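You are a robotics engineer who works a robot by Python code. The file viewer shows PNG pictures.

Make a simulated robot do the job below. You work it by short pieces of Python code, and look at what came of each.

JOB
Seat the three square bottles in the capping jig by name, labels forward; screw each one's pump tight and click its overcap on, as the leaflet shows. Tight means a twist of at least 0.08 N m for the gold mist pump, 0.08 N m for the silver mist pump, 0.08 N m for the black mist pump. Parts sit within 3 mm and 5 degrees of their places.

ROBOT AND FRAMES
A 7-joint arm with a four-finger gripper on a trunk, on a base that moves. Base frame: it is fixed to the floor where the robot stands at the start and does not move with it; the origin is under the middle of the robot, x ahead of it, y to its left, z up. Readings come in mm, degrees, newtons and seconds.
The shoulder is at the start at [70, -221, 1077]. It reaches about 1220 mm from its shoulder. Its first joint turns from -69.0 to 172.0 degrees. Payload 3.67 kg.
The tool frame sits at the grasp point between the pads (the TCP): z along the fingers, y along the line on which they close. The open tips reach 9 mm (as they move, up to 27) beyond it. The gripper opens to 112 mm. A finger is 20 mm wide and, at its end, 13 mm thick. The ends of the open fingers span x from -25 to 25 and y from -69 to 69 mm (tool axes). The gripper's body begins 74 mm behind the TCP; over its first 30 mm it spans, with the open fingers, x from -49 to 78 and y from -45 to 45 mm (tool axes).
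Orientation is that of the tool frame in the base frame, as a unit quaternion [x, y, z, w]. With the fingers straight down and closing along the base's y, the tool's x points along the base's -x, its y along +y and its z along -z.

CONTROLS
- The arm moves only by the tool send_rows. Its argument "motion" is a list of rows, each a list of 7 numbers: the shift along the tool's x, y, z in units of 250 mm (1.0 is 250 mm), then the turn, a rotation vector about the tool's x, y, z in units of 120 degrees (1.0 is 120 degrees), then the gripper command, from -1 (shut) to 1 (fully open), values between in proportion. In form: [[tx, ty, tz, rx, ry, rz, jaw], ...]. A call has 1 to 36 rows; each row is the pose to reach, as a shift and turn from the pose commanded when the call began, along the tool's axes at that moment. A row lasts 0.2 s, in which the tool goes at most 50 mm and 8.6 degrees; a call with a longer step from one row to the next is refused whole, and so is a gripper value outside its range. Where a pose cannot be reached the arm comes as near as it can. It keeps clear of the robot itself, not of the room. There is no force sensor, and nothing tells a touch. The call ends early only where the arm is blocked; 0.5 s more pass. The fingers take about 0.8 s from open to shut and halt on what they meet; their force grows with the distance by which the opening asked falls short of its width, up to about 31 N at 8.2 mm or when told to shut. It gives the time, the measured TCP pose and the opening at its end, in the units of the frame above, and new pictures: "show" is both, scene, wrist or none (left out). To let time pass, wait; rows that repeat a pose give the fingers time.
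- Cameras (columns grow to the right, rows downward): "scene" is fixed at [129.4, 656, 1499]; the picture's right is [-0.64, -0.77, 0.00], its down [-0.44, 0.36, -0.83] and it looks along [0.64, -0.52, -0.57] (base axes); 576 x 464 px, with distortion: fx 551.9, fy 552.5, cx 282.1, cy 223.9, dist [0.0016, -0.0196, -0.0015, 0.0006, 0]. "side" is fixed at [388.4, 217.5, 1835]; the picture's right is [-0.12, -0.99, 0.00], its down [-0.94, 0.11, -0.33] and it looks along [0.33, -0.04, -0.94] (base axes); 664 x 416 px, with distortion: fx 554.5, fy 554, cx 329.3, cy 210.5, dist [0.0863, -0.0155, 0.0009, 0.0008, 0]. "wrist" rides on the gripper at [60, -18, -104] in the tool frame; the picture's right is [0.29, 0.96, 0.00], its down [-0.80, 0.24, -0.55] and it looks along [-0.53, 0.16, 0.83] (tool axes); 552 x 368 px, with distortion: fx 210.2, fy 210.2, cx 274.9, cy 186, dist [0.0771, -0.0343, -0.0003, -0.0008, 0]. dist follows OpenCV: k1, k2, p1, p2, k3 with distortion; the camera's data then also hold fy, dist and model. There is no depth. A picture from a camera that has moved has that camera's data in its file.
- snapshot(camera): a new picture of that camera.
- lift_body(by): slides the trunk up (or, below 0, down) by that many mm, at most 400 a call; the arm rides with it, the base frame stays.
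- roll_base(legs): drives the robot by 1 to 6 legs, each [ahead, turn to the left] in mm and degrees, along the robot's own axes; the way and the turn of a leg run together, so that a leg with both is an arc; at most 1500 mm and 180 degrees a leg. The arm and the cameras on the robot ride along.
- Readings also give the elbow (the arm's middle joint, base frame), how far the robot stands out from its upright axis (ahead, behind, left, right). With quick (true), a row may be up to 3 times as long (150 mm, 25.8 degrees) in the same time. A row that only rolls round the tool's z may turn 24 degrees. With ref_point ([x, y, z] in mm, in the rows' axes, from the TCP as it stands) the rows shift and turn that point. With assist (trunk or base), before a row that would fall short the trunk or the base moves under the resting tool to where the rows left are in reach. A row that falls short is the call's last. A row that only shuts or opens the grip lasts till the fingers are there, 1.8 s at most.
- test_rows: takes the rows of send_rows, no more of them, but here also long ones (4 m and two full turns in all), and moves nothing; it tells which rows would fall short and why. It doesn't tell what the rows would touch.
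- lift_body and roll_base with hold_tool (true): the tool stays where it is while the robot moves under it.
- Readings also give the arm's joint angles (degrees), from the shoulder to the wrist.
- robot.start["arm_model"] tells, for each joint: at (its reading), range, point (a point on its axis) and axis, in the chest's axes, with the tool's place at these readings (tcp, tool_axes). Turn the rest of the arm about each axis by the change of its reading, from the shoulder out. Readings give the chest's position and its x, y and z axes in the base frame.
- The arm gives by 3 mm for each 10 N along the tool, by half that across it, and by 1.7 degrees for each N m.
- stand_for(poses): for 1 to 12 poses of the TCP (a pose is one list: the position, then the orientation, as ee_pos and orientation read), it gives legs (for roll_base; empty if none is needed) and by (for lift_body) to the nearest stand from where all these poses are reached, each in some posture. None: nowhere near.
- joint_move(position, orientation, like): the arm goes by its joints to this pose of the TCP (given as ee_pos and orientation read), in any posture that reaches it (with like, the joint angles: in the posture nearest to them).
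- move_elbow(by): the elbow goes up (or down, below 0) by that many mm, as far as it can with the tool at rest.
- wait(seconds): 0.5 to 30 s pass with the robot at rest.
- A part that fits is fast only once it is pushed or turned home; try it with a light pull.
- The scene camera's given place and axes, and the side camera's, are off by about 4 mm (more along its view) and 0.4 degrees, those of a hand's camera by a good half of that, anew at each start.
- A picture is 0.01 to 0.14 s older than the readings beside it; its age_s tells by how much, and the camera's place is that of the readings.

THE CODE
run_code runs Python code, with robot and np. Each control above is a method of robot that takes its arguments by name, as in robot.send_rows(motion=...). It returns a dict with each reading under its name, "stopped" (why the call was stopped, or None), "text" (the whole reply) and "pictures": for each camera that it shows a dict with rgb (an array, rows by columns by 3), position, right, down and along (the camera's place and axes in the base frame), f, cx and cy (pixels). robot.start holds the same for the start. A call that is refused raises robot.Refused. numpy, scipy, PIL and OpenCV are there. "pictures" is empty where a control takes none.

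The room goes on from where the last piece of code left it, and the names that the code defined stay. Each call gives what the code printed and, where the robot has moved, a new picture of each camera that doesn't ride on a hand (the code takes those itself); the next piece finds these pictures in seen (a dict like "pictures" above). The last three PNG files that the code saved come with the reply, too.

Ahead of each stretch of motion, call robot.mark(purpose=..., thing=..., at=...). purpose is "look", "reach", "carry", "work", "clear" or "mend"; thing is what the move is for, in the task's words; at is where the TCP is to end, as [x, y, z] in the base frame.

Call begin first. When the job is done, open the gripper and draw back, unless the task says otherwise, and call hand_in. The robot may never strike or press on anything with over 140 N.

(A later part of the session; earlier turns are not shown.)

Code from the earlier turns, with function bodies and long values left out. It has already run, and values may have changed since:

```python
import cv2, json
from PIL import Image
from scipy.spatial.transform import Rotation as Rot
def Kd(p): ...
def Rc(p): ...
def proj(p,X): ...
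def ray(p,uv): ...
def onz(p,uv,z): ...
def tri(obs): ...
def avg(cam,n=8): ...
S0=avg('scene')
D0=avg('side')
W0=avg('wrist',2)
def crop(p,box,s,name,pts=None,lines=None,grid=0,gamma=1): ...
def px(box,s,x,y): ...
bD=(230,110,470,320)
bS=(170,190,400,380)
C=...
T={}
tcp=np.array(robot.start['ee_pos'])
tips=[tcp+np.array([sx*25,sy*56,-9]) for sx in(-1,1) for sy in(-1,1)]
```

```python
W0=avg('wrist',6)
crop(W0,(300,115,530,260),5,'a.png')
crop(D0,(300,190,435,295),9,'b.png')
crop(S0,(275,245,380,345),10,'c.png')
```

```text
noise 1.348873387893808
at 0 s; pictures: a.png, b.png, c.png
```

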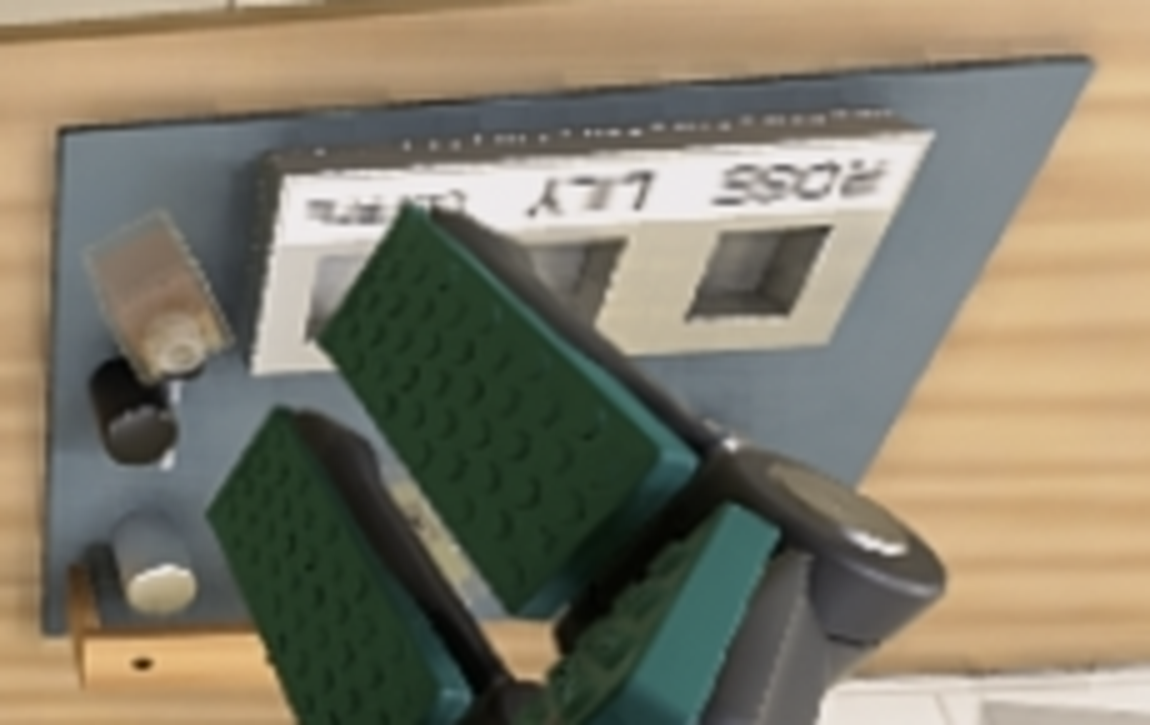

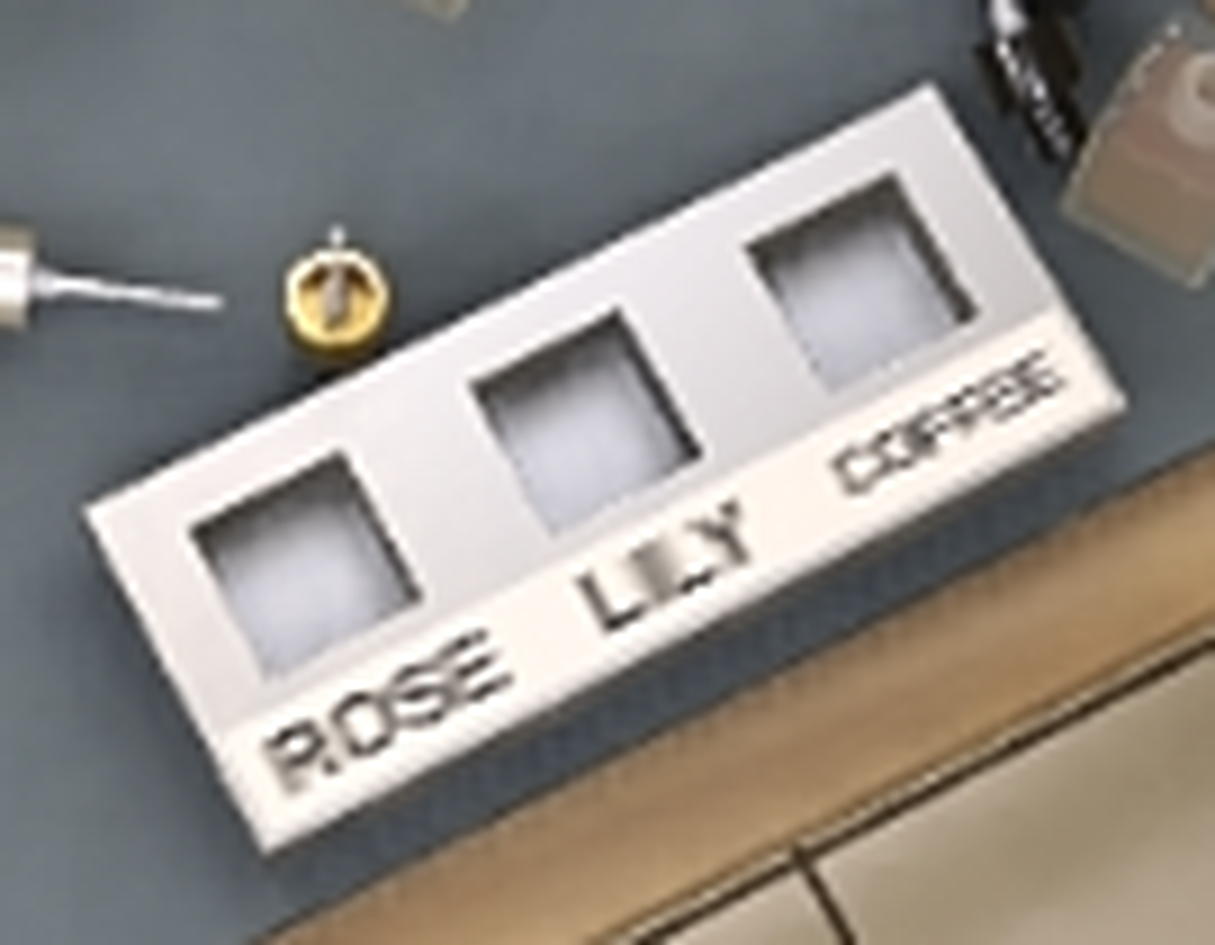

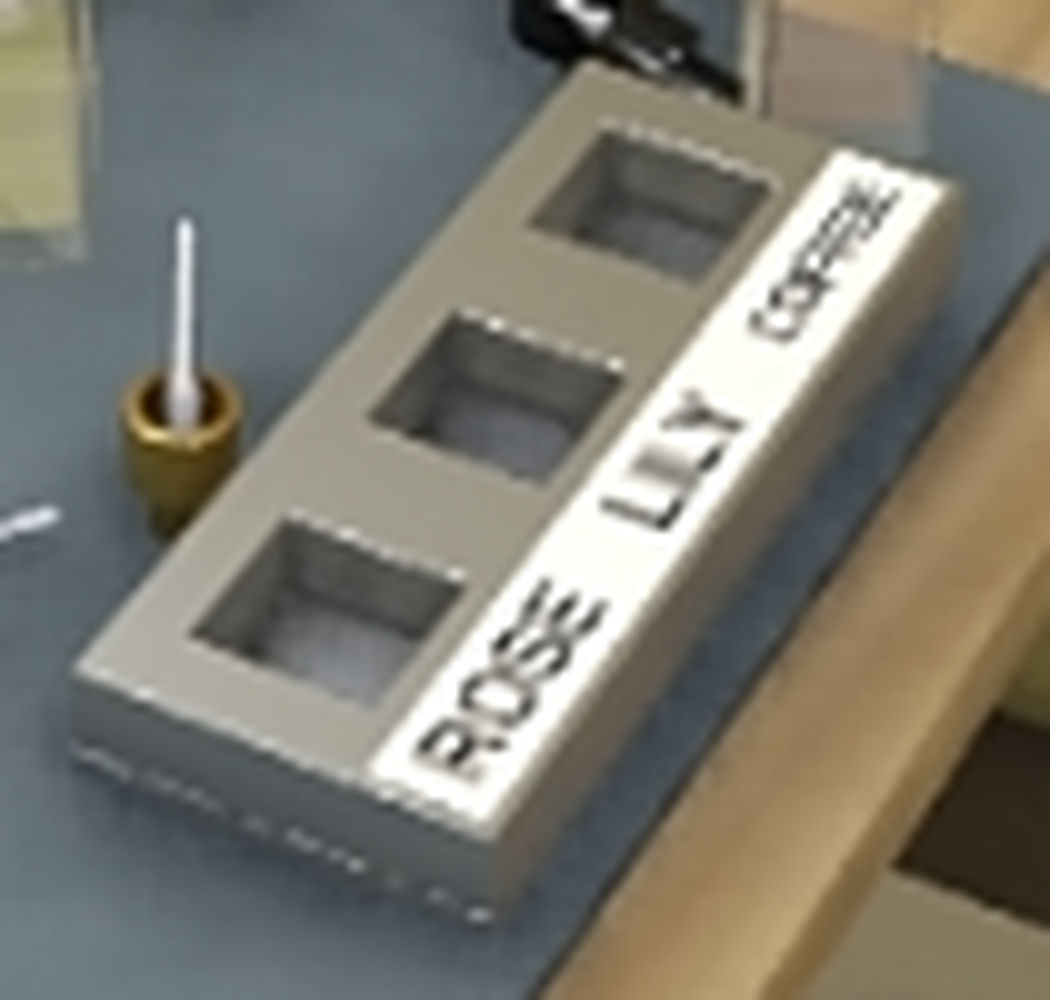

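```python
from scipy.optimize import least_squares
import pickle
def pose_of(r): return np.array(r['ee_pos'],float),Rot.from_quat(r['orientation'])
IM={}
def addim(name,p,cam,r):
    p=dict(p);p['cam']=cam;p['tp'],p['tR']=pose_of(r);p['gw']=r['grip_width'];IM[name]=p;return p
addim('S0',S0,'scene',robot.start);addim('D0',D0,'side',robot.start);addim('W0',W0,'wrist',robot.start)
PAR={} # name:(value, prior mean, prior sigma)
def par(n,v,s): PAR[n]=[np.atleast_1d(np.array(v,float)),np.atleast_1d(np.array(v,float)),np.atleast_1d(np.array(s,float))*np.ones(np.size(v))]
for c in('scene','side'): par('t_'+c,[0,0,0],[3,3,6]);par('r_'+c,[0,0,0],.35)
par('t_wrist',[0,0,0],[1.7,1.7,3]);par('r_wrist',[0,0,0],.22)
par('jig',[671.5,113.5,20.5,845],[30,30,10,30]);par('jigd',[100,48,31,65,18],[10,10,10,5,5])
par('mat',[740,138,20.5,815,170,130],50)
par('pad',[25,5,0,9],[.7,.7,.5,1])
V=lambda:{k:v[0] for k,v in PAR.items()}
def fr(x,y,a,z,u,v,w=0):
    a=np.radians(a);return np.array([x+u*np.cos(a)-v*np.sin(a),y+u*np.sin(a)+v*np.cos(a),z+w])
def LM(n,v,p=None):
    if n[:2]=='j_':
        L,F,B,_,_=v['jigd'];return fr(*v['jig'],B if n[2]=='f' else -F,L if n[3]=='l' else -L)
    if n[:2] in('R_','L_','C_'):
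        pt,h=v['jigd'][3:];o={'R':1,'L':0,'C':-1}[n[0]]*pt
        return fr(*v['jig'],h if n[2]=='f' else -h,o+(h if n[3]=='l' else -h))
    if n[:4]=='mat_':
        m=v['mat'];return fr(*m[:4],m[5] if n[4]=='f' else -m[5],m[4] if n[5]=='l' else -m[4])
    if n[:3]=='pad':
        xo,xi,dw,zt=v['pad'];sy=1 if n[3]=='+' else -1
        return p['tp']+p['tR'].apply([[xo,xi,-xi,-xo][int(n[4])],sy*(p['gw']/2+dw),zt])
    return v['P_'+n]
def cal(p,v=None,name=None):
    v=v or V();q=dict(p);R=Rc(p)
    t=v['t_'+p['cam']];r=v['r_'+p['cam']]
    pos=np.array(p['position'])+R.T@t
    R2=Rot.from_rotvec(np.radians(r)).as_matrix().T@R
    if name and 'n_'+name in v:
        n=v['n_'+name];pos=pos+n[:3];R2=R2@Rot.from_rotvec(np.radians(n[3:])).as_matrix().T
    q['position']=pos;q['right'],q['down'],q['along']=R2;return q
OBS=[]
def ob(im,n,uv,s=.4):
    OBS.append((im,n,np.array(uv,float),s))
def solve(verbose=True):
    keys=list(PAR);sz=[len(PAR[k][0]) for k in keys];ix=np.cumsum([0]+sz)
    x0=np.concatenate([PAR[k][0] for k in keys]);m=np.concatenate([PAR[k][1] for k in keys]);sg=np.concatenate([PAR[k][2] for k in keys])
    ims=sorted({o[0] for o in OBS});G={i:[o for o in OBS if o[0]==i] for i in ims}
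    def res(x):
        v={k:x[ix[i]:ix[i+1]] for i,k in enumerate(keys)};out=[]
        for i in ims:
            q=cal(IM[i],v,i);U=proj(q,[LM(o[1],v,IM[i]) for o in G[i]])
            out.append(((U-np.array([o[2] for o in G[i]]))/np.array([o[3] for o in G[i]])[:,None]).ravel())
        return np.concatenate(out+[(x-m)/sg])
    s=least_squares(res,x0,loss='soft_l1',f_scale=2)
    cov=np.linalg.inv(s.jac.T@s.jac);sd=np.sqrt(np.diag(cov))
    for i,k in enumerate(keys):
        PAR[k][0]=s.x[ix[i]:ix[i+1]]
        if verbose: print(k,np.round(PAR[k][0],2),'+-',np.round(sd[ix[i]:ix[i+1]],2))
    r=s.fun;j=0
    for i in ims:
        for o in G[i]:
            e=r[j:j+2]*o[3];j+=2
            if np.linalg.norm(e)>2.5*o[3]: print('  resid',i,o[1],np.round(e,1))
    print('rms',np.sqrt(np.mean(r[:j]**2)))
for k,(d,s) in C.items():
    if k in('shead',) or k[:2]=='rk': continue
    if k[:2] not in('j_','R_','L_','C_') and k[:4]!='mat_': par('P_'+k,T[k],50)
    ob('D0',k,px(bD,5,*d));ob('S0',k,px(bS,5,*s))
b=(300,115)
for k,uv in {'mat_nl':(1094,63),'mat_nr':(62,133),'mat_fr':(42,636),'j_nl':(936,130),'j_fl':(827,344),'j_fr':(250,375),'j_nr':(282,173),'R_nl':(833,225),'R_nr':(723,231),'R_fl':(793,316),'R_fr':(685,321),'L_nl':(629,237),'h3':(143,663),'nC':(180,352),'cS':(162,590),'cB':(139,438),'btip':(167,466),
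 'pad+0':(406,203),'pad+1':(320,338),'pad+2':(277,407),'pad+3':(207,516)}.items(): ob('W0',k,px(b,5,*uv),.5)
for k,uv in {'pad-0':(352,186),'pad-1':(352,262),'pad-2':(348,298),'pad-3':(347,353)}.items(): ob('W0',k,px((0,0),2,*uv),1)
for k,uv in {'pad-3':(352,792),'pad-2':(408,808),'pad-1':(432,822),'pad-0':(492,841)}.items(): ob('S0',k,px((410,0),6,*uv),.7)
for k,uv in {'pad-1':(674,695),'pad-0':(700,768)}.items(): ob('D0',k,px((490,90),6,*uv),.7)
solve()
```

```text
t_scene [-2.74  0.01  1.08] +- [2.55 2.27 4.36]
r_scene [ 0.15 -0.12 -0.28] +- [0.13 0.13 0.13]
t_side [0.47 2.07 2.65] +- [2.55 2.45 3.41]
r_side [-0.09 -0.03  0.13] +- [0.15 0.15 0.13]
t_wrist [1.52 0.28 4.4 ] +- [0.46 0.63 1.23]
r_wrist [ 0.05  0.14 -0.04] +- [0.15 0.17 0.11]
jig [669.89 117.48  20.68 851.42] +- [1.   1.26 0.15 1.87]
jigd [99.49 49.   30.48 64.85 17.69] +- [0.49 0.44 0.41 0.34 0.14]
mat [736.54 142.23  20.7  822.33 168.92 129.14] +- [1.37 1.45 0.14 2.11 0.77 0.73]
pad [24.6   5.37  0.41  8.6 ] +- [0.27 0.2  0.45 0.94]
P_h1 [834.12 152.69 870.61] +- [1.93 1.65 2.5 ]
P_h2 [853.08 101.76 871.12] +- [1.97 1.54 2.53]
P_h3 [872.63  49.89 870.66] +- [1.78 1.27 2.19]
P_gtip [701.33 165.54 895.98] +- [1.41 1.57 2.21]
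P_stip [709.29 188.17 835.21] +- [1.54 1.7  2.49]
P_btip [784.7   24.92 849.86] +- [1.43 1.14 2.16]
P_nR [744.83 273.34 891.88] +- [1.71 1.97 2.33]
P_nL [792.26 135.24 890.83] +- [1.7  1.55 2.34]
P_nC [712.88 -14.73 889.61] +- [1.09 0.92 1.88]
P_cG [804.64 264.55 860.28] +- [1.94 1.99 2.53]
P_cS [839.93  46.24 859.42] +- [1.66 1.24 2.19]
P_cB [768.05   3.67 859.01] +- [1.34 1.06 2.1 ]
P_gcol [701.95 165.21 853.34] +- [1.47 1.61 2.4 ]
  resid S0 j_nr [ 1.1 -0. ]
  resid S0 j_fr [-0.3 -1. ]
rms 0.6886392958849813
at 0 s; pictures: none, as the robot has not moved
```

```python
Dc=cal(IM['D0']);Sc=cal(IM['S0']);Wc=cal(IM['W0'])
zm=PAR['mat'][0][3]
b=(255,160)
for n,cs in {'R':[(283,692),(385,545),(130,610)],'L':[(1050,352),(1135,205),(885,275)]}.items():
    print(n,[np.round(onz(Dc,px(b,11,*c),zm),1) for c in cs])
print('C',[np.round(onz(Dc,px((385,160),14,*c),zm),1) for c in [(458,745),(672,873)]])
b=(195,215)
for n,cs in {'R':[(232,912),(402,908)],'L':[(645,512),(800,505)]}.items():
    print(n,[np.round(onz(Sc,px(b,9,*c),zm),1) for c in cs])
def circ(c,r,ax=(0,0,1),n=32):
    ax=np.array(ax,float);ax/=np.linalg.norm(ax);u=np.cross(ax,[1,0,0] if abs(ax[0])<.9 else [0,1,0]);u/=np.linalg.norm(u);w=np.cross(ax,u)
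    t=np.linspace(0,2*np.pi,n+1);return np.array(c)+r*(np.outer(np.cos(t),u)+np.outer(np.sin(t),w))
def bottle(x,y,a,z,h=17,H=58,N=69):
    cs=[(h,h),(h,-h),(-h,-h),(-h,h),(h,h)]
    L=[np.array([fr(x,y,a,z,u,v,w) for u,v in cs]) for w in(0,H)]
    L+=[np.array([fr(x,y,a,z,u,v,w) for w in(0,H)]) for u,v in cs[:4]]
    L+=[circ([x,y,z+N],7.5)]
    return L
B={'R':[744.8,273.3,-35],'L':[792.3,135.2,-125],'C':[712.9,-14.7,52]}
L=sum([bottle(*B[k],zm) for k in B],[])
crop(Dc,(255,150,450,235),7,'a.png',lines=L)
crop(Sc,(205,215,385,325),7,'b.png',lines=L)
crop(Wc,(305,145,365,215),12,'c.png',lines=L)
```

```text
R [array([725.4, 271. , 822.3]), array([750.2, 250.7, 822.3]), array([743.7, 296.1, 822.3])]
L [array([771.7, 130. , 822.3]), array([797.8, 111.1, 822.3]), array([790. , 157.2, 822.3])]
C [array([712.4,   7.9, 822.3]), array([690.6, -17.7, 822.3])]
R [array([746.4, 292.7, 822.3]), array([726.5, 266.4, 822.3])]
L [array([792.6, 155.1, 822.3]), array([773.4, 127.7, 822.3])]
at 0 s; pictures: a.png, b.png, c.png
```

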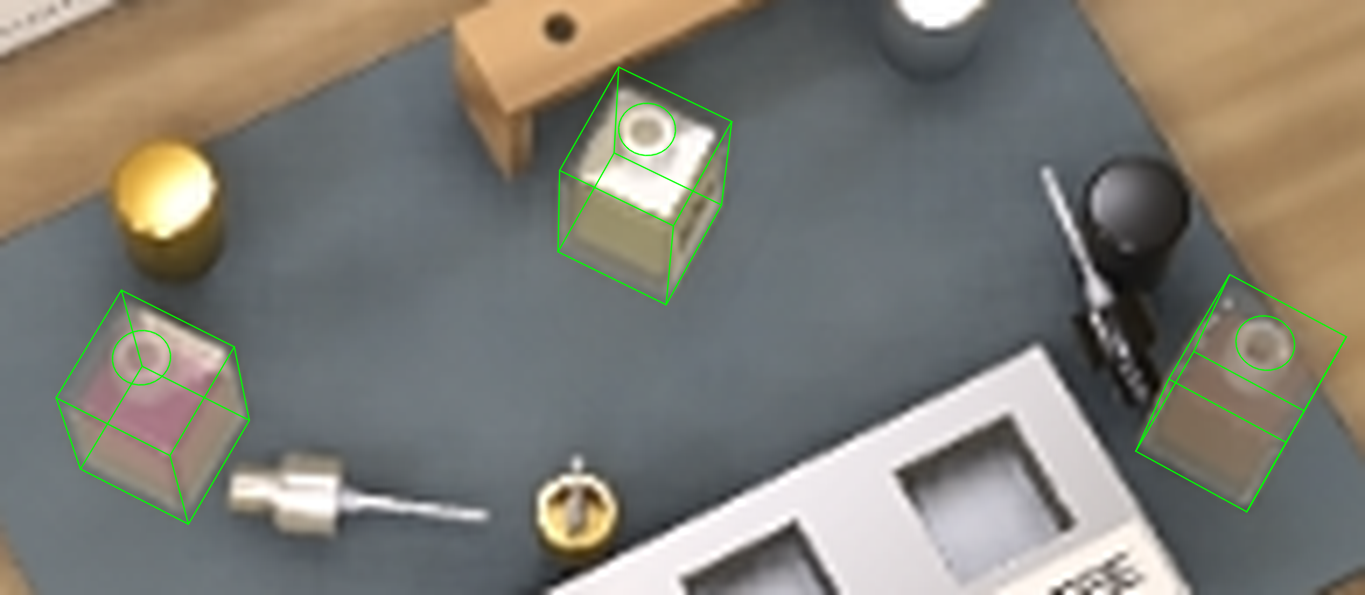

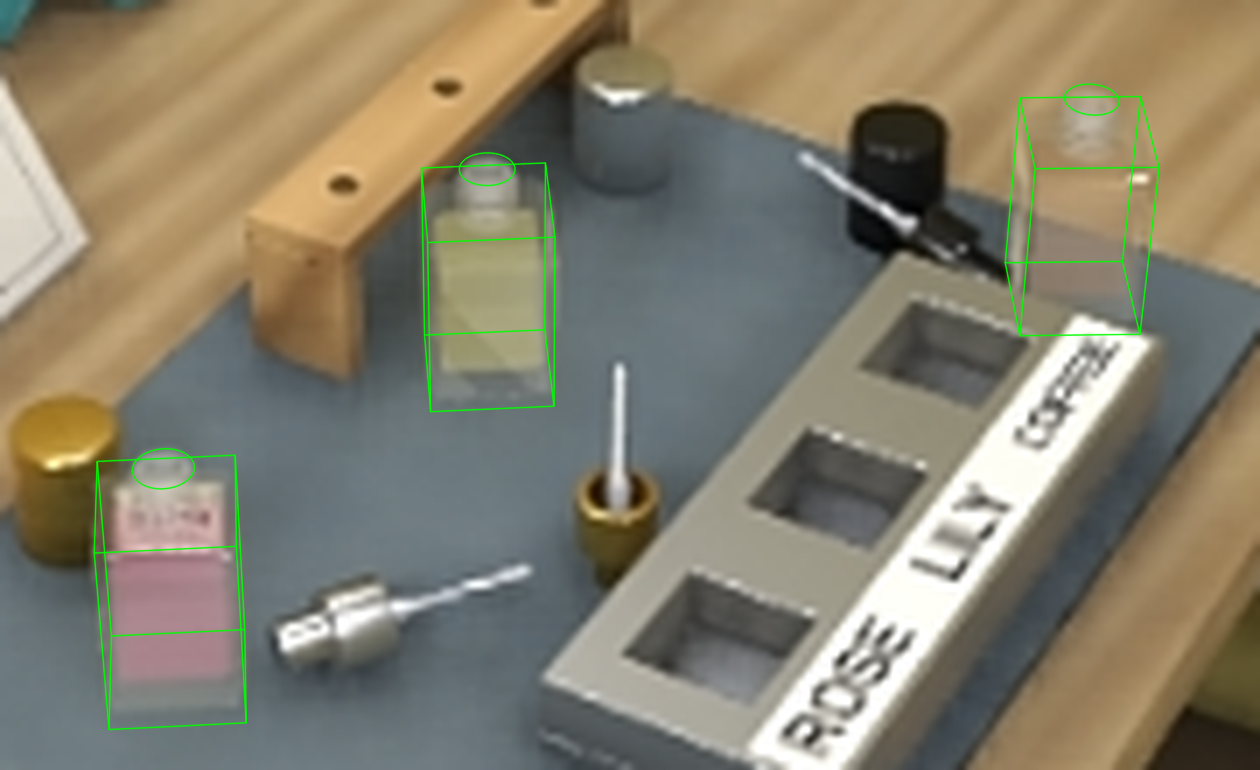

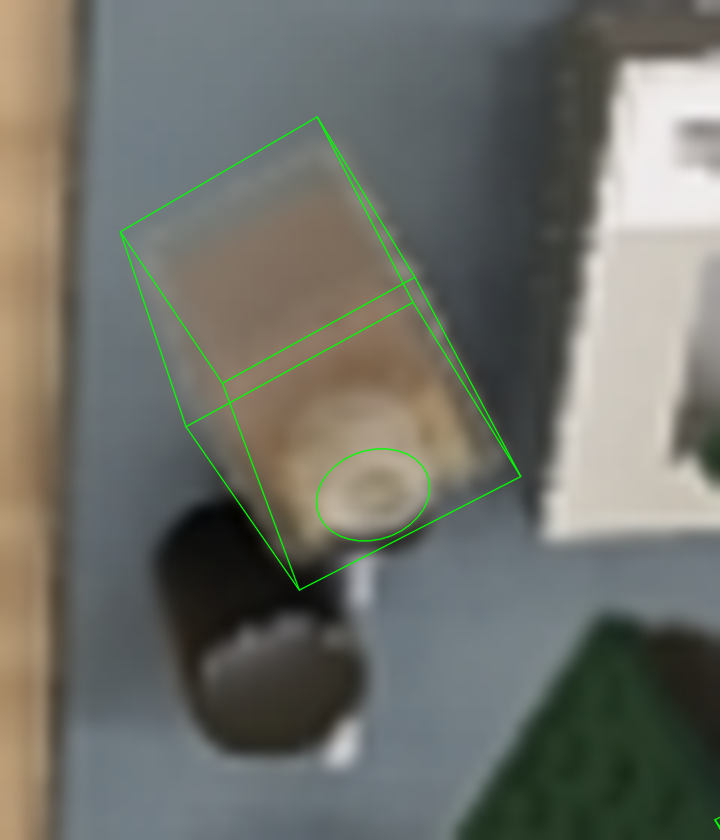

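```python
from scipy.spatial.transform import Slerp
def down(psi):
    a=np.radians(psi);x=np.array([np.cos(a),np.sin(a),0]);z=np.array([0,0,-1.]);return Rot.from_matrix(np.array([x,np.cross(z,x),z]).T)
def Rxz(x,z):
    z=np.array(z,float);z/=np.linalg.norm(z);x=np.array(x,float);x-=z*(x@z);x/=np.linalg.norm(x);return Rot.from_matrix(np.array([x,np.cross(z,x),z]).T)
CMD={'p':np.array(robot.start['ee_pos'],float),'R':Rot.from_quat(robot.start['orientation']),'w':112.}
LAST=robot.start
def plan(wps,blend=1.5,start=None):
    # wps: (pos,Rot,width[,mm/row[,deg/row]])
    c=start or CMD
    p,R,w=c['p'],c['R'],c['w'];ts=[0];Ps=[p];Rs=[R];Ws=[w]
    for wp in wps:
        p2=p if wp[0] is None else np.array(wp[0],float);R2=R if wp[1] is None else wp[1];w2=w if wp[2] is None else wp[2]
        v=wp[3] if len(wp)>3 else 42;om=wp[4] if len(wp)>4 else 8.2
        d=max(np.linalg.norm(p2-p)/v,np.degrees((R.inv()*R2).magnitude())/om,abs(w2-w)/25,.3)
        ts.append(ts[-1]+d);Ps.append(p2);Rs.append(R2);Ws.append(w2);p,R,w=p2,R2,w2
    ts=np.array(ts);n=int(np.ceil(ts[-1]+blend-1e-6));sl=Slerp(ts,Rot.concatenate(Rs));Ps=np.array(Ps)
    out=[]
    for i in range(1,n+1):
        t=i*(ts[-1]+blend)/n;tt=np.clip(np.linspace(t-blend,t,15),0,ts[-1])
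        out.append((np.array([np.interp(tt,ts,Ps[:,k]).mean() for k in range(3)]),sl(tt).mean(),np.interp(tt,ts,Ws).mean()))
    return out
def torows(poses,c=None):
    c=c or CMD;rows=[];prev=np.zeros(3)
    for p,R,w in poses:
        rv=(c['R'].inv()*R).as_rotvec();a=np.linalg.norm(rv)
        if a>1e-6:
            rv=min([rv*(1+k*2*np.pi/a) for k in(-1,0,1)],key=lambda z:np.linalg.norm(z-prev))
        prev=rv
        rows.append([float(z) for z in list(c['R'].inv().apply(p-c['p'])/250)+list(np.degrees(rv)/120)+[np.clip(2*w/112-1,-1,1)]])
    return rows
def status(r):
    p,R=pose_of(r)
    print('t',r['time'],'pos',p,'err',np.round(p-CMD['p'],1),'rot err(base)',np.round(np.degrees((R*CMD['R'].inv()).as_rotvec()),2),'grip',r['grip_width'],'J',r['joint angles'],'stopped',r['stopped'])
def run(poses,**kw):
    global LAST
    for i in range(0,len(poses),36):
        ch=poses[i:i+36];r=robot.send_rows(motion=torows(ch),**kw);LAST=r
        CMD['p'],CMD['R'],CMD['w']=ch[-1]
        if r['stopped']: print(r['text']);break
    status(r);return r
def go(wps,blend=1.5,**kw): return run(plan(wps,blend),**kw)
def test(wps,blend=1.5):
    ps=plan(wps,blend);print(len(ps),'rows');k=int(np.ceil(len(ps)/35));ps=ps[::k]+[ps[-1]]
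    print(robot.test_rows(motion=torows(ps))['text'])
def grip(w): return run([(CMD['p'],CMD['R'],w)])
def shot(name,cam='wrist',n=4):
    rs=[robot.snapshot(camera=cam) for i in range(n)]
    p=dict(rs[-1]['pictures'][cam]);p['rgb']=np.clip(np.mean([r['pictures'][cam]['rgb'].astype(float) for r in rs],0)+.5,0,255).astype(np.uint8)
    return addim(name,p,cam,rs[-1] if 'ee_pos' in rs[-1] else LAST)
def mark(purpose,thing,at): robot.mark(purpose=purpose,thing=thing,at=[round(float(a),1) for a in at])
wp=[([713,-14.7,940],down(142),60)]
test(wp)
mark('reach','COFFEE bottle',[713,-14.7,884])
r=go(wp)
print(r['text'])
print(robot.snapshot(camera='wrist').keys())
shot('W1');crop(cal(IM['W1']),(0,0,552,368),2,'a.png',lines=bottle(*B['C'],zm,H=54))
crop(IM['W1'],(150,20,400,240),5,'b.png')
```

```text
7 rows
every row is in reach
t 1.9 pos [715.1 -14.2 943.4] err [2.1 0.5 3.4] rot err(base) [ 0.   -0.    0.19] grip 60.2 J [147.9, -12.0, 13.1, 102.6, 4.3, -43.5, 52.0] stopped None
time: 1.9
ee_pos: [715.1, -14.2, 943.4]
orientation: [0.324, 0.946, 0.0, 0.0]
grip_width: 60.2
joint angles: [147.9, -12.0, 13.1, 102.6, 4.3, -43.5, 52.0]
elbow: [365.8, -104.7, 1487.0]
joints allow a turn about the tool's z of: [10.0, -280.0]
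trunk travel left (down, up): [-525.0, 315.0]
robot x, y, heading: [5.2, 0.4, 0.1]
stands out: [779.0, 280.0, 300.0, 301.0]
chest position: [-0.7, -0.2, 1076.8]
chest axes: [[1.0, 0.0, -0.0001], [0.0, 1.0, -0.0002], [0.0001, 0.0002, 1.0]]
dict_keys(['stopped', 'text', 'taken', 'pictures'])
at 2 s; pictures: scene, side, a.png, b.png
```

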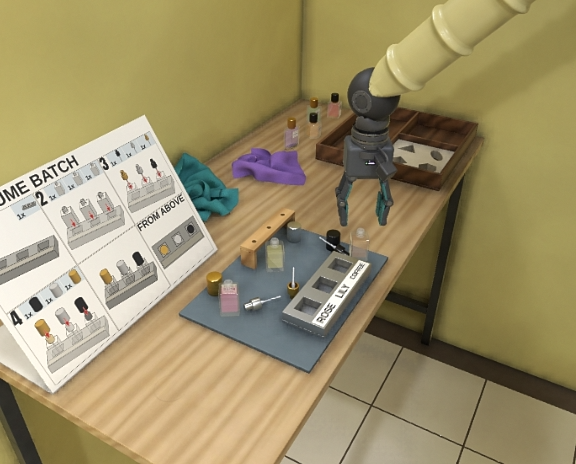

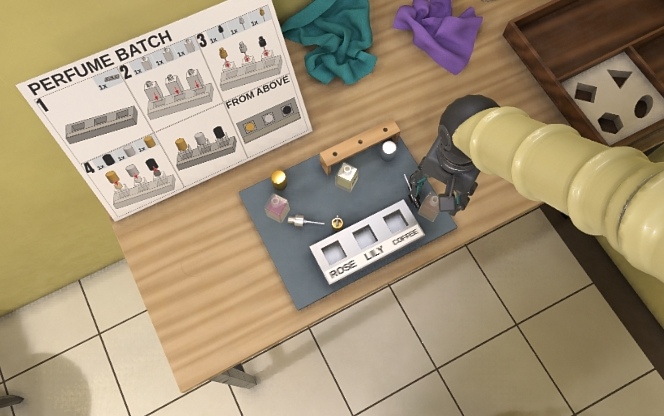

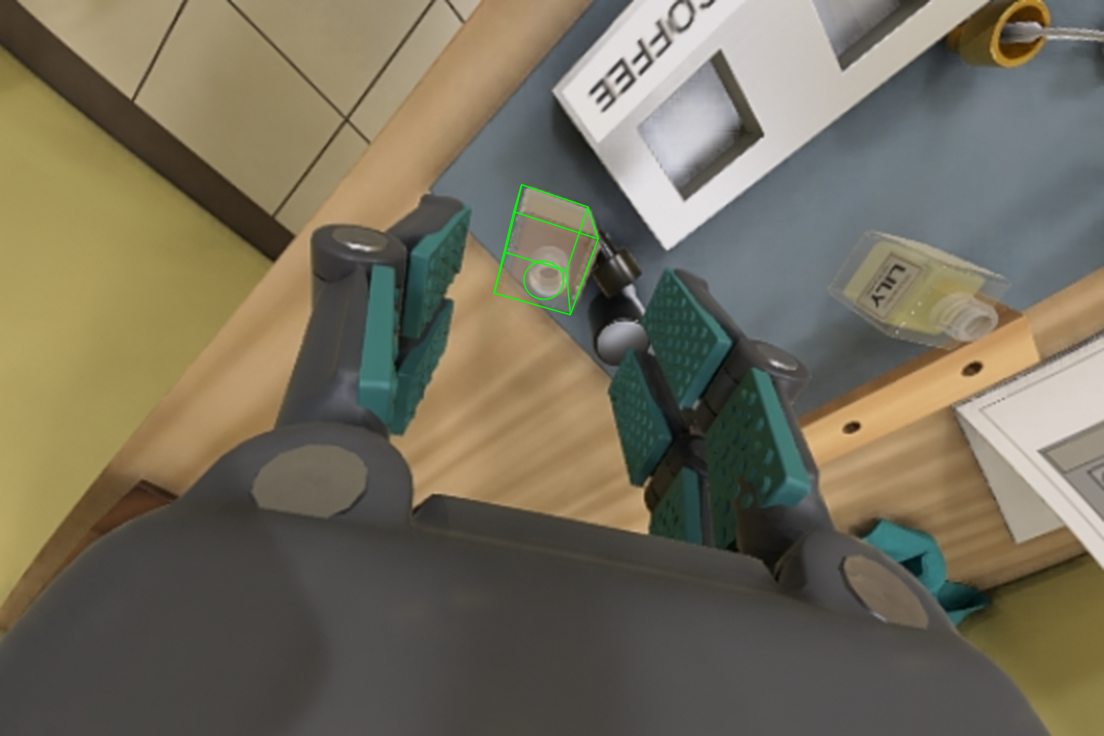

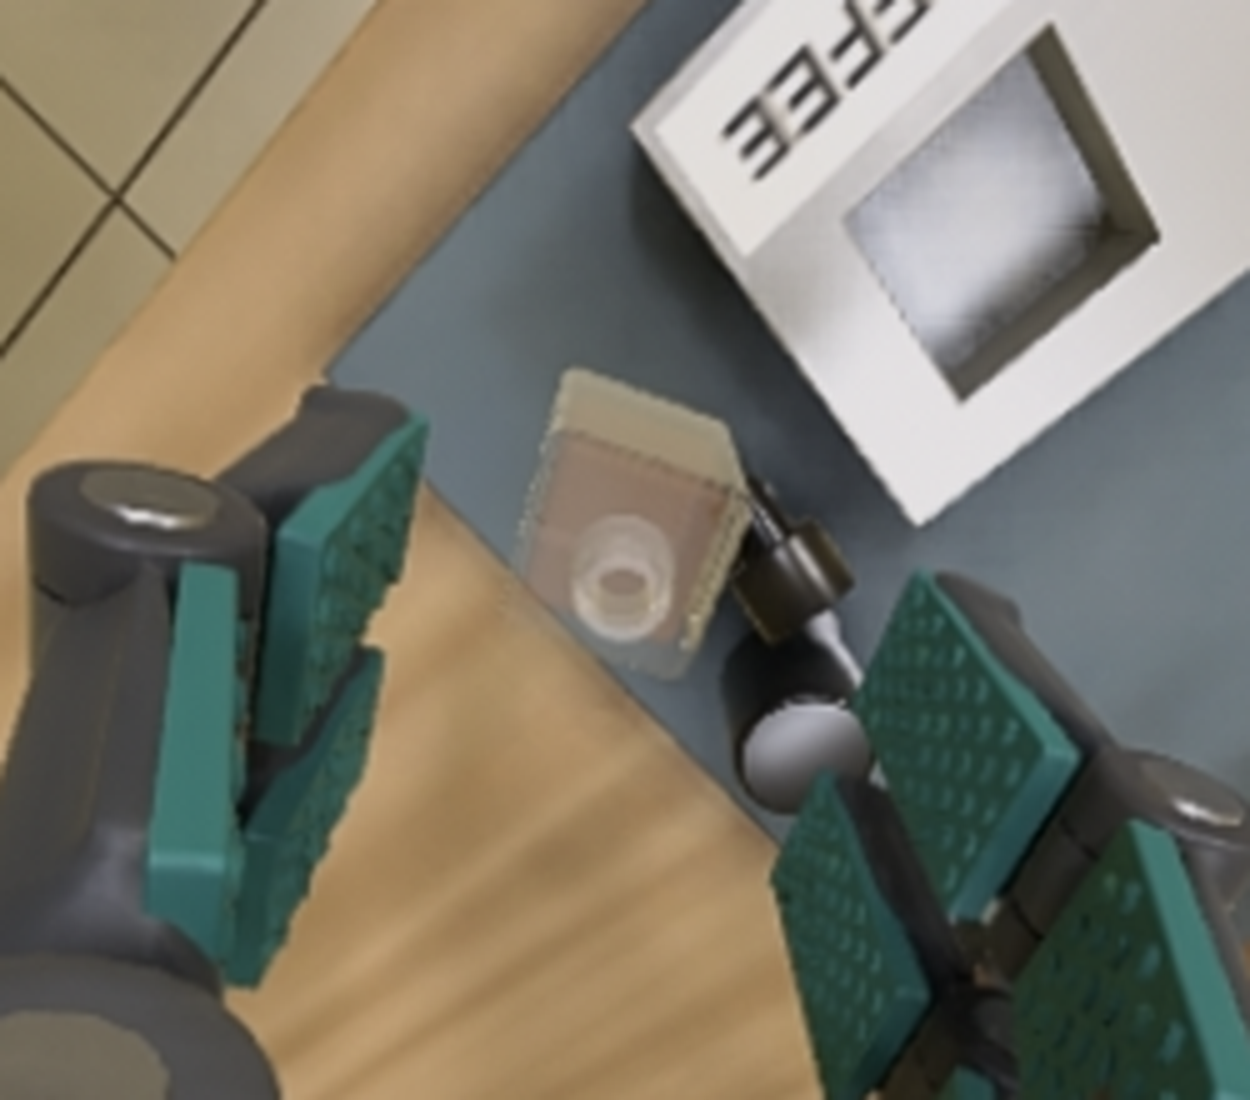

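```python
for n in('W0','W1'):
    p=IM[n];print(n,p['position'],p['tR'].inv().apply(p['position']-p['tp']),np.round(Rc(p)@p['tR'].as_matrix(),4).tolist())
s=robot.snapshot(camera='wrist');print(s['text'],s['taken'])
print(r['pictures'].keys())
shot('S1','scene');shot('D1','side')
crop(IM['W1'],(390,0,552,230),5,'a.png')
crop(IM['S1'],(320,160,410,260),10,'b.png',gamma=.7)
crop(IM['D1'],(395,130,495,230),10,'c.png',gamma=.7)
```

```text
W0 [ 557.9 -166.5 1181.3] [  59.71148079  -18.9        -105.68078852] [[0.2889, 0.9574, 0.0022], [-0.7957, 0.2414, -0.5555], [-0.5323, 0.1587, 0.8315]]
W1 [ 655.4    8.3 1047.2] [  60.95868154  -18.8249607  -103.8       ] [[0.2893, 0.9572, 0.0005], [-0.797, 0.2412, -0.5537], [-0.5301, 0.1598, 0.8327]]
taken 
dict_keys([])
at 2 s; pictures: a.png, b.png, c.png
```

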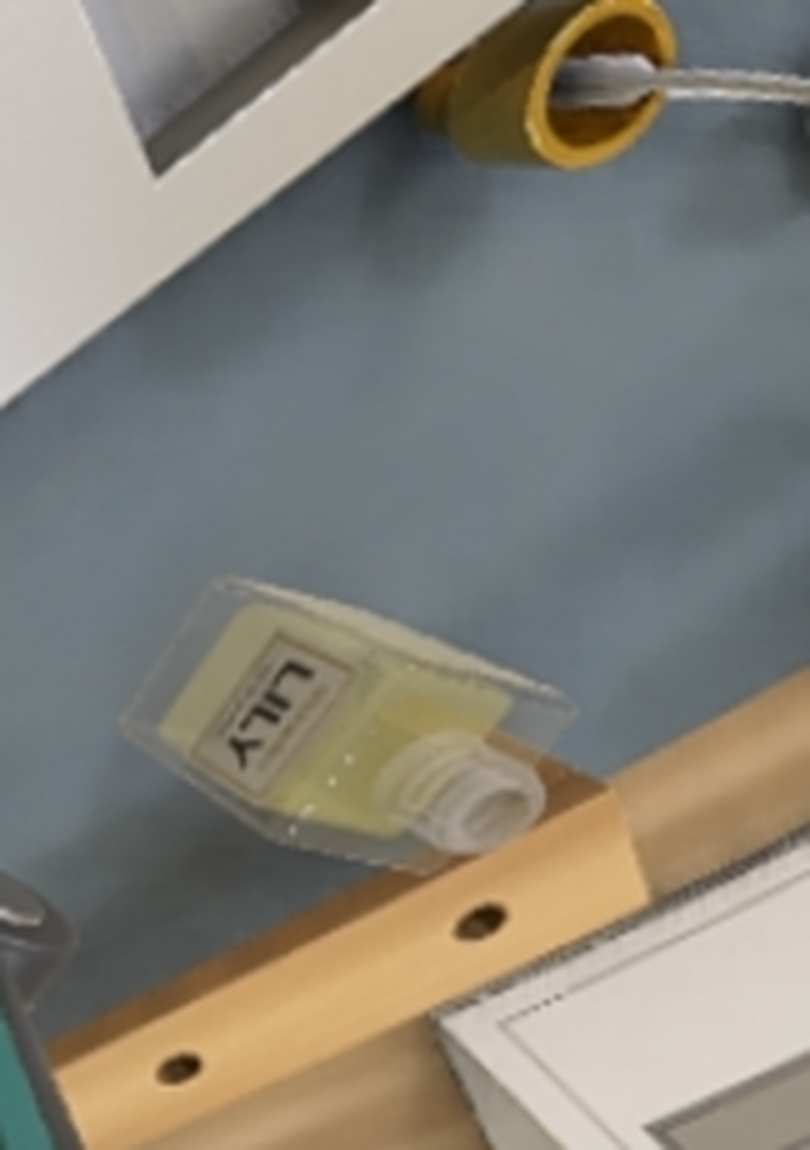

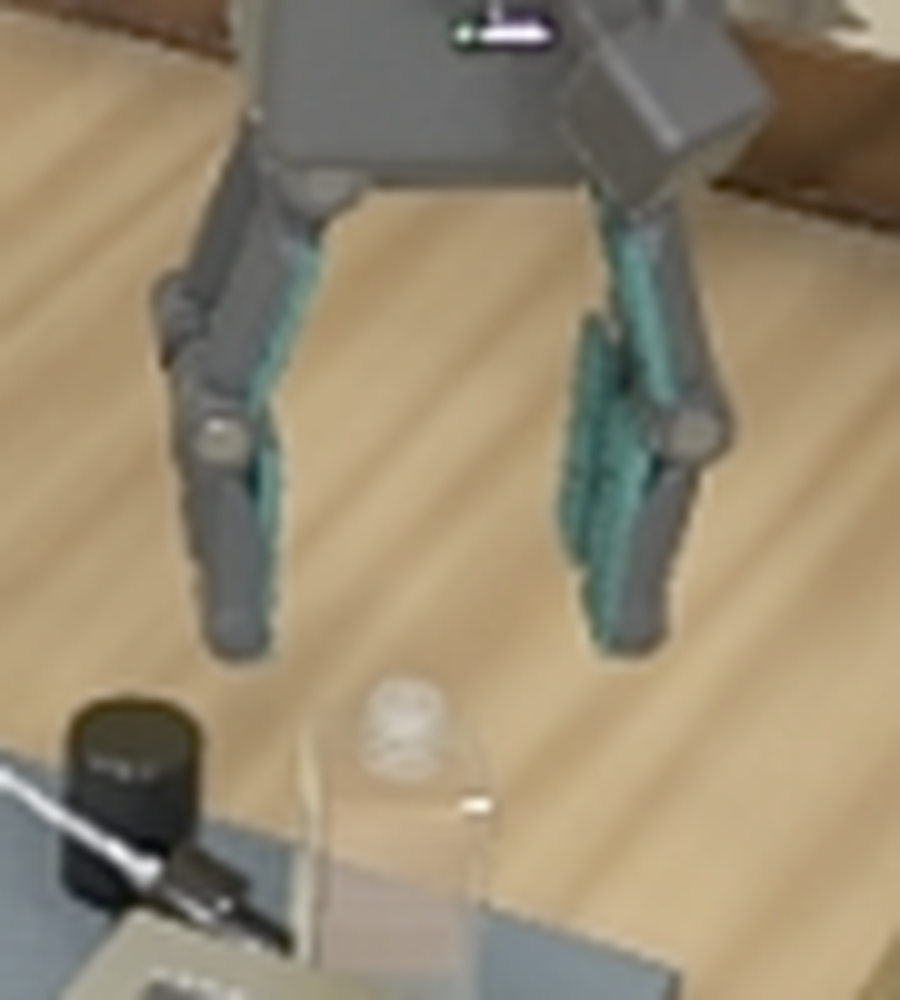

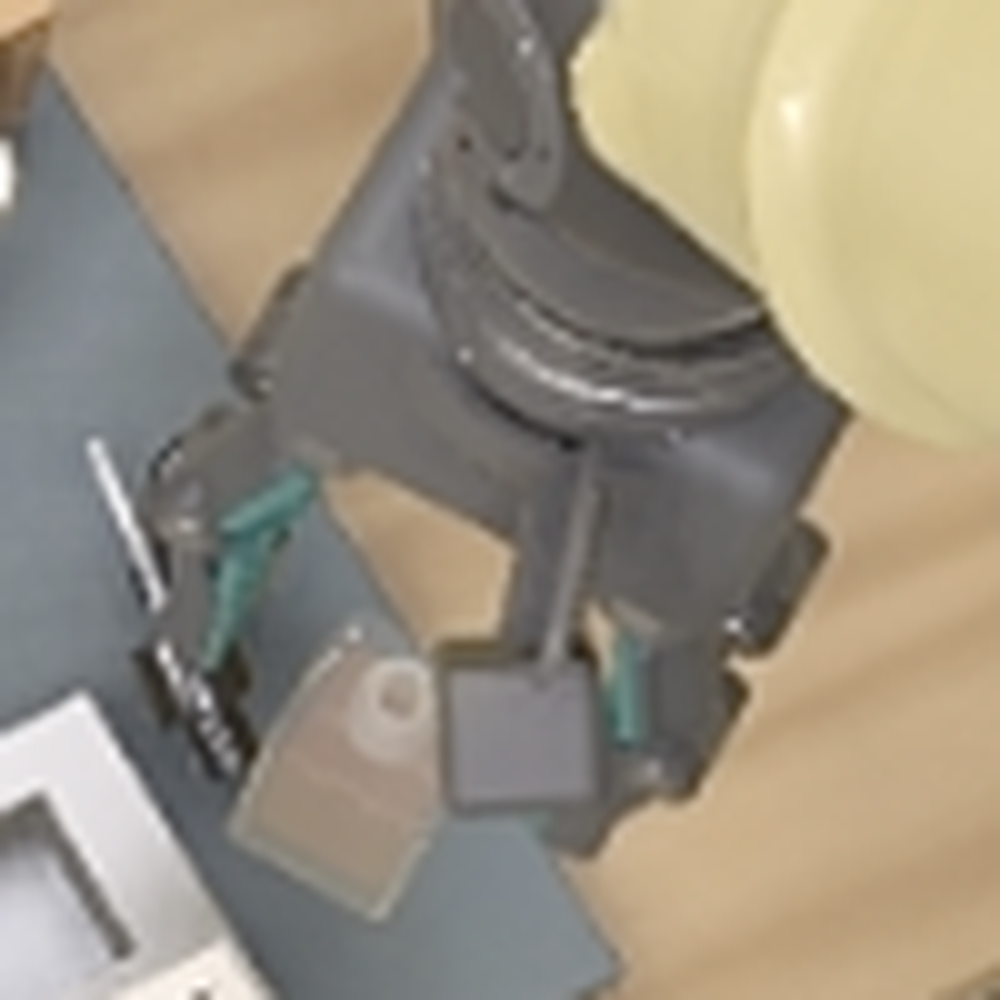

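```python
al=np.array([-60,18.1,94]);al/=np.linalg.norm(al);ri=np.array([18.1,60,0]);ri/=np.linalg.norm(ri)
RM=np.array([ri,np.cross(al,ri),al]);TM=np.array([60,-18.1,-104.])
def campose(p):
    R=Rot.from_matrix(Rc(p).T@RM);return np.array(p['position'])-R.apply(TM),R
for n,w in(('W0','W0'),('S0','W0'),('D0','W0'),('W1','W1'),('S1','W1'),('D1','W1')):
    IM[n]['tp'],IM[n]['tR']=campose(IM[w])
for n in('W0','W1'): print(IM[n]['tp'],IM[n]['tR'].as_quat());par('n_'+n,[0]*6,[.4,.4,.4,.05,.05,.05])
def shot(name,cam='wrist',n=4):
    rs=[robot.snapshot(camera=cam) for i in range(n)]
    p=dict(rs[-1]['pictures'][cam]);p['rgb']=np.clip(np.mean([r['pictures'][cam]['rgb'].astype(float) for r in rs],0)+.5,0,255).astype(np.uint8)
    q=addim(name,p,cam,LAST)
    q['tp'],q['tR']=campose(p if cam=='wrist' else robot.snapshot(camera='wrist')['pictures']['wrist'])
    return q
b=(150,20)
for k,uv in {'j_nr':(629,125),'j_fr':(919,528),'C_nr':(840,221),'C_nl':(1053,22),'C_fl':(1162,238),'C_fr':(961,404),'nC':(621,597),'cB':(806,757)}.items(): ob('W1',k,px(b,5,*uv),.4)
b=(390,0)
for k,uv in {'L_fr':(158,181),'h1':(481,921),'h2':(178,1068),'nL':(498,811),'gcol':(603,80)}.items(): ob('W1',k,px(b,5,*uv),.5)
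solve()
def totool(p,uv,axis,val):
    v=p['tR'].inv().apply(ray(p,uv));o=p['tR'].inv().apply(p['position']-p['tp']);return o+v*(val-o[axis])/v[axis]
W=cal(IM['W1'],name='W1');b=(150,20)
for uv,x in [((920,570),24.6),((855,700),5.4),((1050,750),24.6),((945,920),5.4),((826,770),-5.4),((770,877),-24.6),((905,998),-5.4),((430,425),24.6),((322,545),24.6),((300,745),5.4),((383,655),-5.4)]:
    print(uv,np.round(totool(W,px(b,5,*uv),0,x),1))
```

```text
[ 617.84526929 -148.58732727 1077.23602523] [-4.78057219e-05  9.99999536e-01 -9.27893704e-04 -2.54772931e-04]
[713.76597643 -14.15894492 943.12013361] [ 3.23775682e-01  9.46133622e-01 -2.41045454e-04 -6.47271994e-04]
t_scene [-2.94 -0.36 -1.9 ] +- [2.43 2.25 3.06]
r_scene [ 0.18 -0.15 -0.31] +- [0.13 0.13 0.11]
t_side [ 0.17  1.82 -0.89] +- [2.52 2.38 2.6 ]
r_side [-0.07 -0.04  0.06] +- [0.14 0.14 0.12]
t_wrist [-0.22  1.04  3.84] +- [0.45 0.62 1.15]
r_wrist [-0.    0.28 -0.06] +- [0.12 0.12 0.11]
jig [670.26 117.75  20.74 852.22] +- [0.74 0.8  0.13 1.45]
jigd [99.75 49.05 30.76 65.09 17.81] +- [0.36 0.3  0.31 0.24 0.09]
mat [737.02 142.66  20.77 823.14 169.41 129.45] +- [1.02 0.96 0.13 1.65 0.57 0.55]
pad [24.52  5.35  0.23  8.95] +- [0.26 0.2  0.4  0.91]
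P_h1 [834.46 153.5  871.98] +- [1.2  1.04 1.62]
P_h2 [854.34 101.89 871.52] +- [1.3  0.93 1.69]
P_h3 [873.58  50.21 871.6 ] +- [1.36 0.94 1.83]
P_gtip [701.7  166.01 896.91] +- [1.21 1.14 1.94]
P_stip [709.65 188.71 836.01] +- [1.31 1.22 2.15]
P_btip [785.48  25.05 850.7 ] +- [1.11 0.85 1.79]
P_nR [745.17 274.16 892.82] +- [1.46 1.36 2.05]
P_nL [792.17 136.04 891.94] +- [1.05 0.96 1.52]
P_nC [713.51 -14.75 890.41] +- [0.76 0.57 1.58]
P_cG [805.13 265.4  861.19] +- [1.61 1.38 2.19]
P_cS [840.81  46.51 860.32] +- [1.27 0.91 1.82]
P_cB [768.91   3.75 859.92] +- [1.02 0.66 1.74]
P_gcol [701.94 165.89 854.68] +- [0.87 1.03 1.53]
n_W0 [-0.12  0.15 -0.    0.01  0.01  0.02] +- [0.37 0.37 0.37 0.05 0.05 0.05]
n_W1 [ 0.07 -0.24 -0.02 -0.01 -0.   -0.01] +- [0.36 0.39 0.38 0.05 0.05 0.05]
  resid S0 j_nr [ 1.1 -0. ]
  resid S0 j_fr [-0.4 -1. ]
rms 0.6708766950714998
(920, 570) [24.6 29.7 22.5]
(855, 700) [ 5.4 30.3 25. ]
(1050, 750) [ 24.6  30.7 -21.2]
(945, 920) [  5.4  30.3 -21.8]
(826, 770) [-5.4 30.7 24.5]
(770, 877) [-24.6  29.8  24.3]
(905, 998) [ -5.4  31.4 -21.1]
(430, 425) [ 24.6 -29.6  19.4]
(322, 545) [ 24.6 -31.7 -21.7]
(300, 745) [  5.4 -31.5 -19.8]
(383, 655) [ -5.4 -30.5  23. ]
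at 2 s; pictures: none, as the robot has not moved
```

```python
zm=PAR['mat'][0][3]
a1,a2=[onz(W,px((150,20),5,*uv),zm) for uv in((567,365),(725,420))];print(a1,a2,np.linalg.norm(a2-a1),np.degrees(np.arctan2(*(a2-a1)[1::-1])))
CMD['p']=CMD['p']+np.array([.6,-.2,2.4])
def now():
    return campose(robot.snapshot(camera='wrist')['pictures']['wrist'])
def status(r):
    p,R=now()
    print('t',r['time'],'pos',np.round(p,1),'ee',r['ee_pos'],'err',np.round(p-CMD['p'],1),'rot err(base)',np.round(np.degrees((R*CMD['R'].inv()).as_rotvec()),2),'grip',r['grip_width'],'J',r['joint angles'],'stopped',r['stopped'])
go([([713.4,-14.8,885],down(141.5),48,20)])
shot('W2');crop(cal(IM['W2']),(150,20,400,260),4,'a.png',lines=bottle(713.5,-14.75,51.5,zm,H=54))
```

```text
[690.61595801 -17.20338245 823.13698357] [710.96052159   8.30919061 823.13698357] 32.63116073177499 51.42999160454191
t 3.9 pos [713.2 -13.7 884.7] ee [713.6, -12.7, 886.7] err [-0.2  1.1 -0.3] rot err(base) [ 0.25 -0.07  0.03] grip 49.0 J [143.7, -13.1, 12.4, 103.7, 4.9, -37.9, 52.3] stopped None
at 4 s; pictures: scene, side, a.png
```

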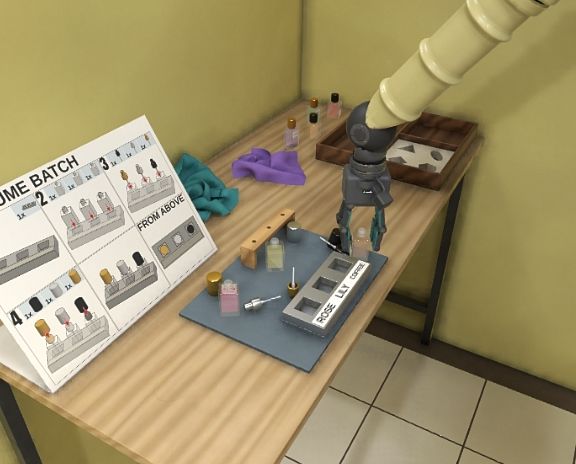

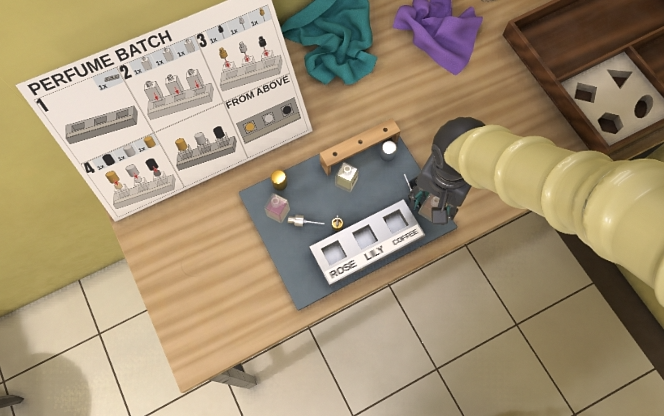

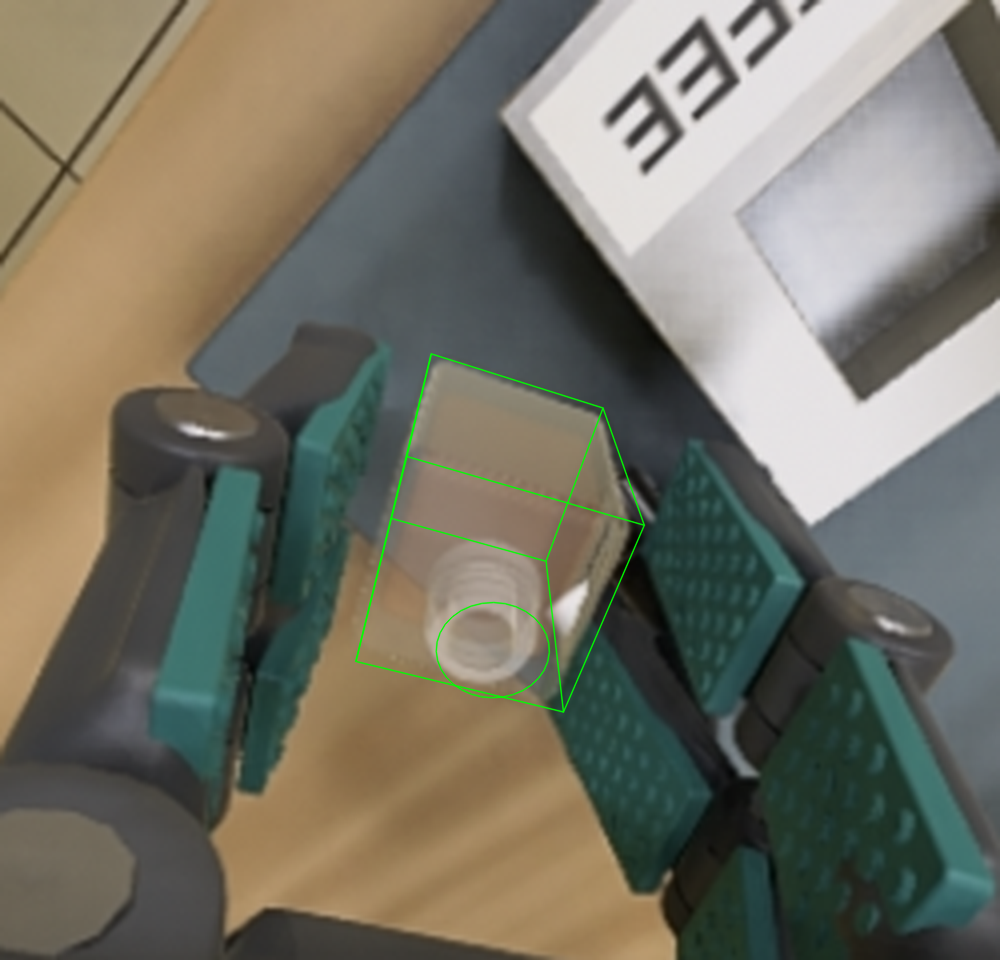

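```python
b=(150,20);par('n_W2',[0]*6,[.4,.4,.4,.05,.05,.05])
for k,uv in {'j_nr':(499,114),'j_fr':(812,526),'C_nr':(735,214),'C_fr':(862,402),'nC':(484,635),'mat_nr':(187,371)}.items(): ob('W2',k,px(b,4,*uv),.4)
solve(False);print(PAR['P_nC'][0],PAR['jig'][0],PAR['mat'][0],PAR['t_wrist'][0],PAR['r_wrist'][0])
def pocket(k): 
    v=V();return fr(*v['jig'],0,{'R':1,'L':0,'C':-1}[k]*v['jigd'][3])
print(pocket('C'))
grip(24)
shot('W3');crop(cal(IM['W3']),(190,70,370,230),6,'a.png')
```

```text
resid S0 j_fr [-0.6 -1. ]
  resid W2 nC [1.1 0.5]
rms 0.7404032710488686
[713.44488757 -15.34402101 888.92922381] [670.28091898 118.01154523  20.82457034 851.39908095] [737.31930886 142.96940699  20.81240317 822.07969711 169.71066484
 129.6970897 ] [0.00643714 1.26602267 3.70056383] [ 0.04057254  0.20892616 -0.09002454]
[693.44464642  57.11128678 851.39908095]
t 4.6 pos [713.2 -14.6 887. ] ee [713.4, -14.5, 889.3] err [-0.2  0.2  2. ] rot err(base) [ 0.28 -0.03  0.08] grip 33.9 J [143.8, -12.9, 12.4, 103.7, 4.9, -38.1, 52.2] stopped None
at 5 s; pictures: scene, side, a.png
```

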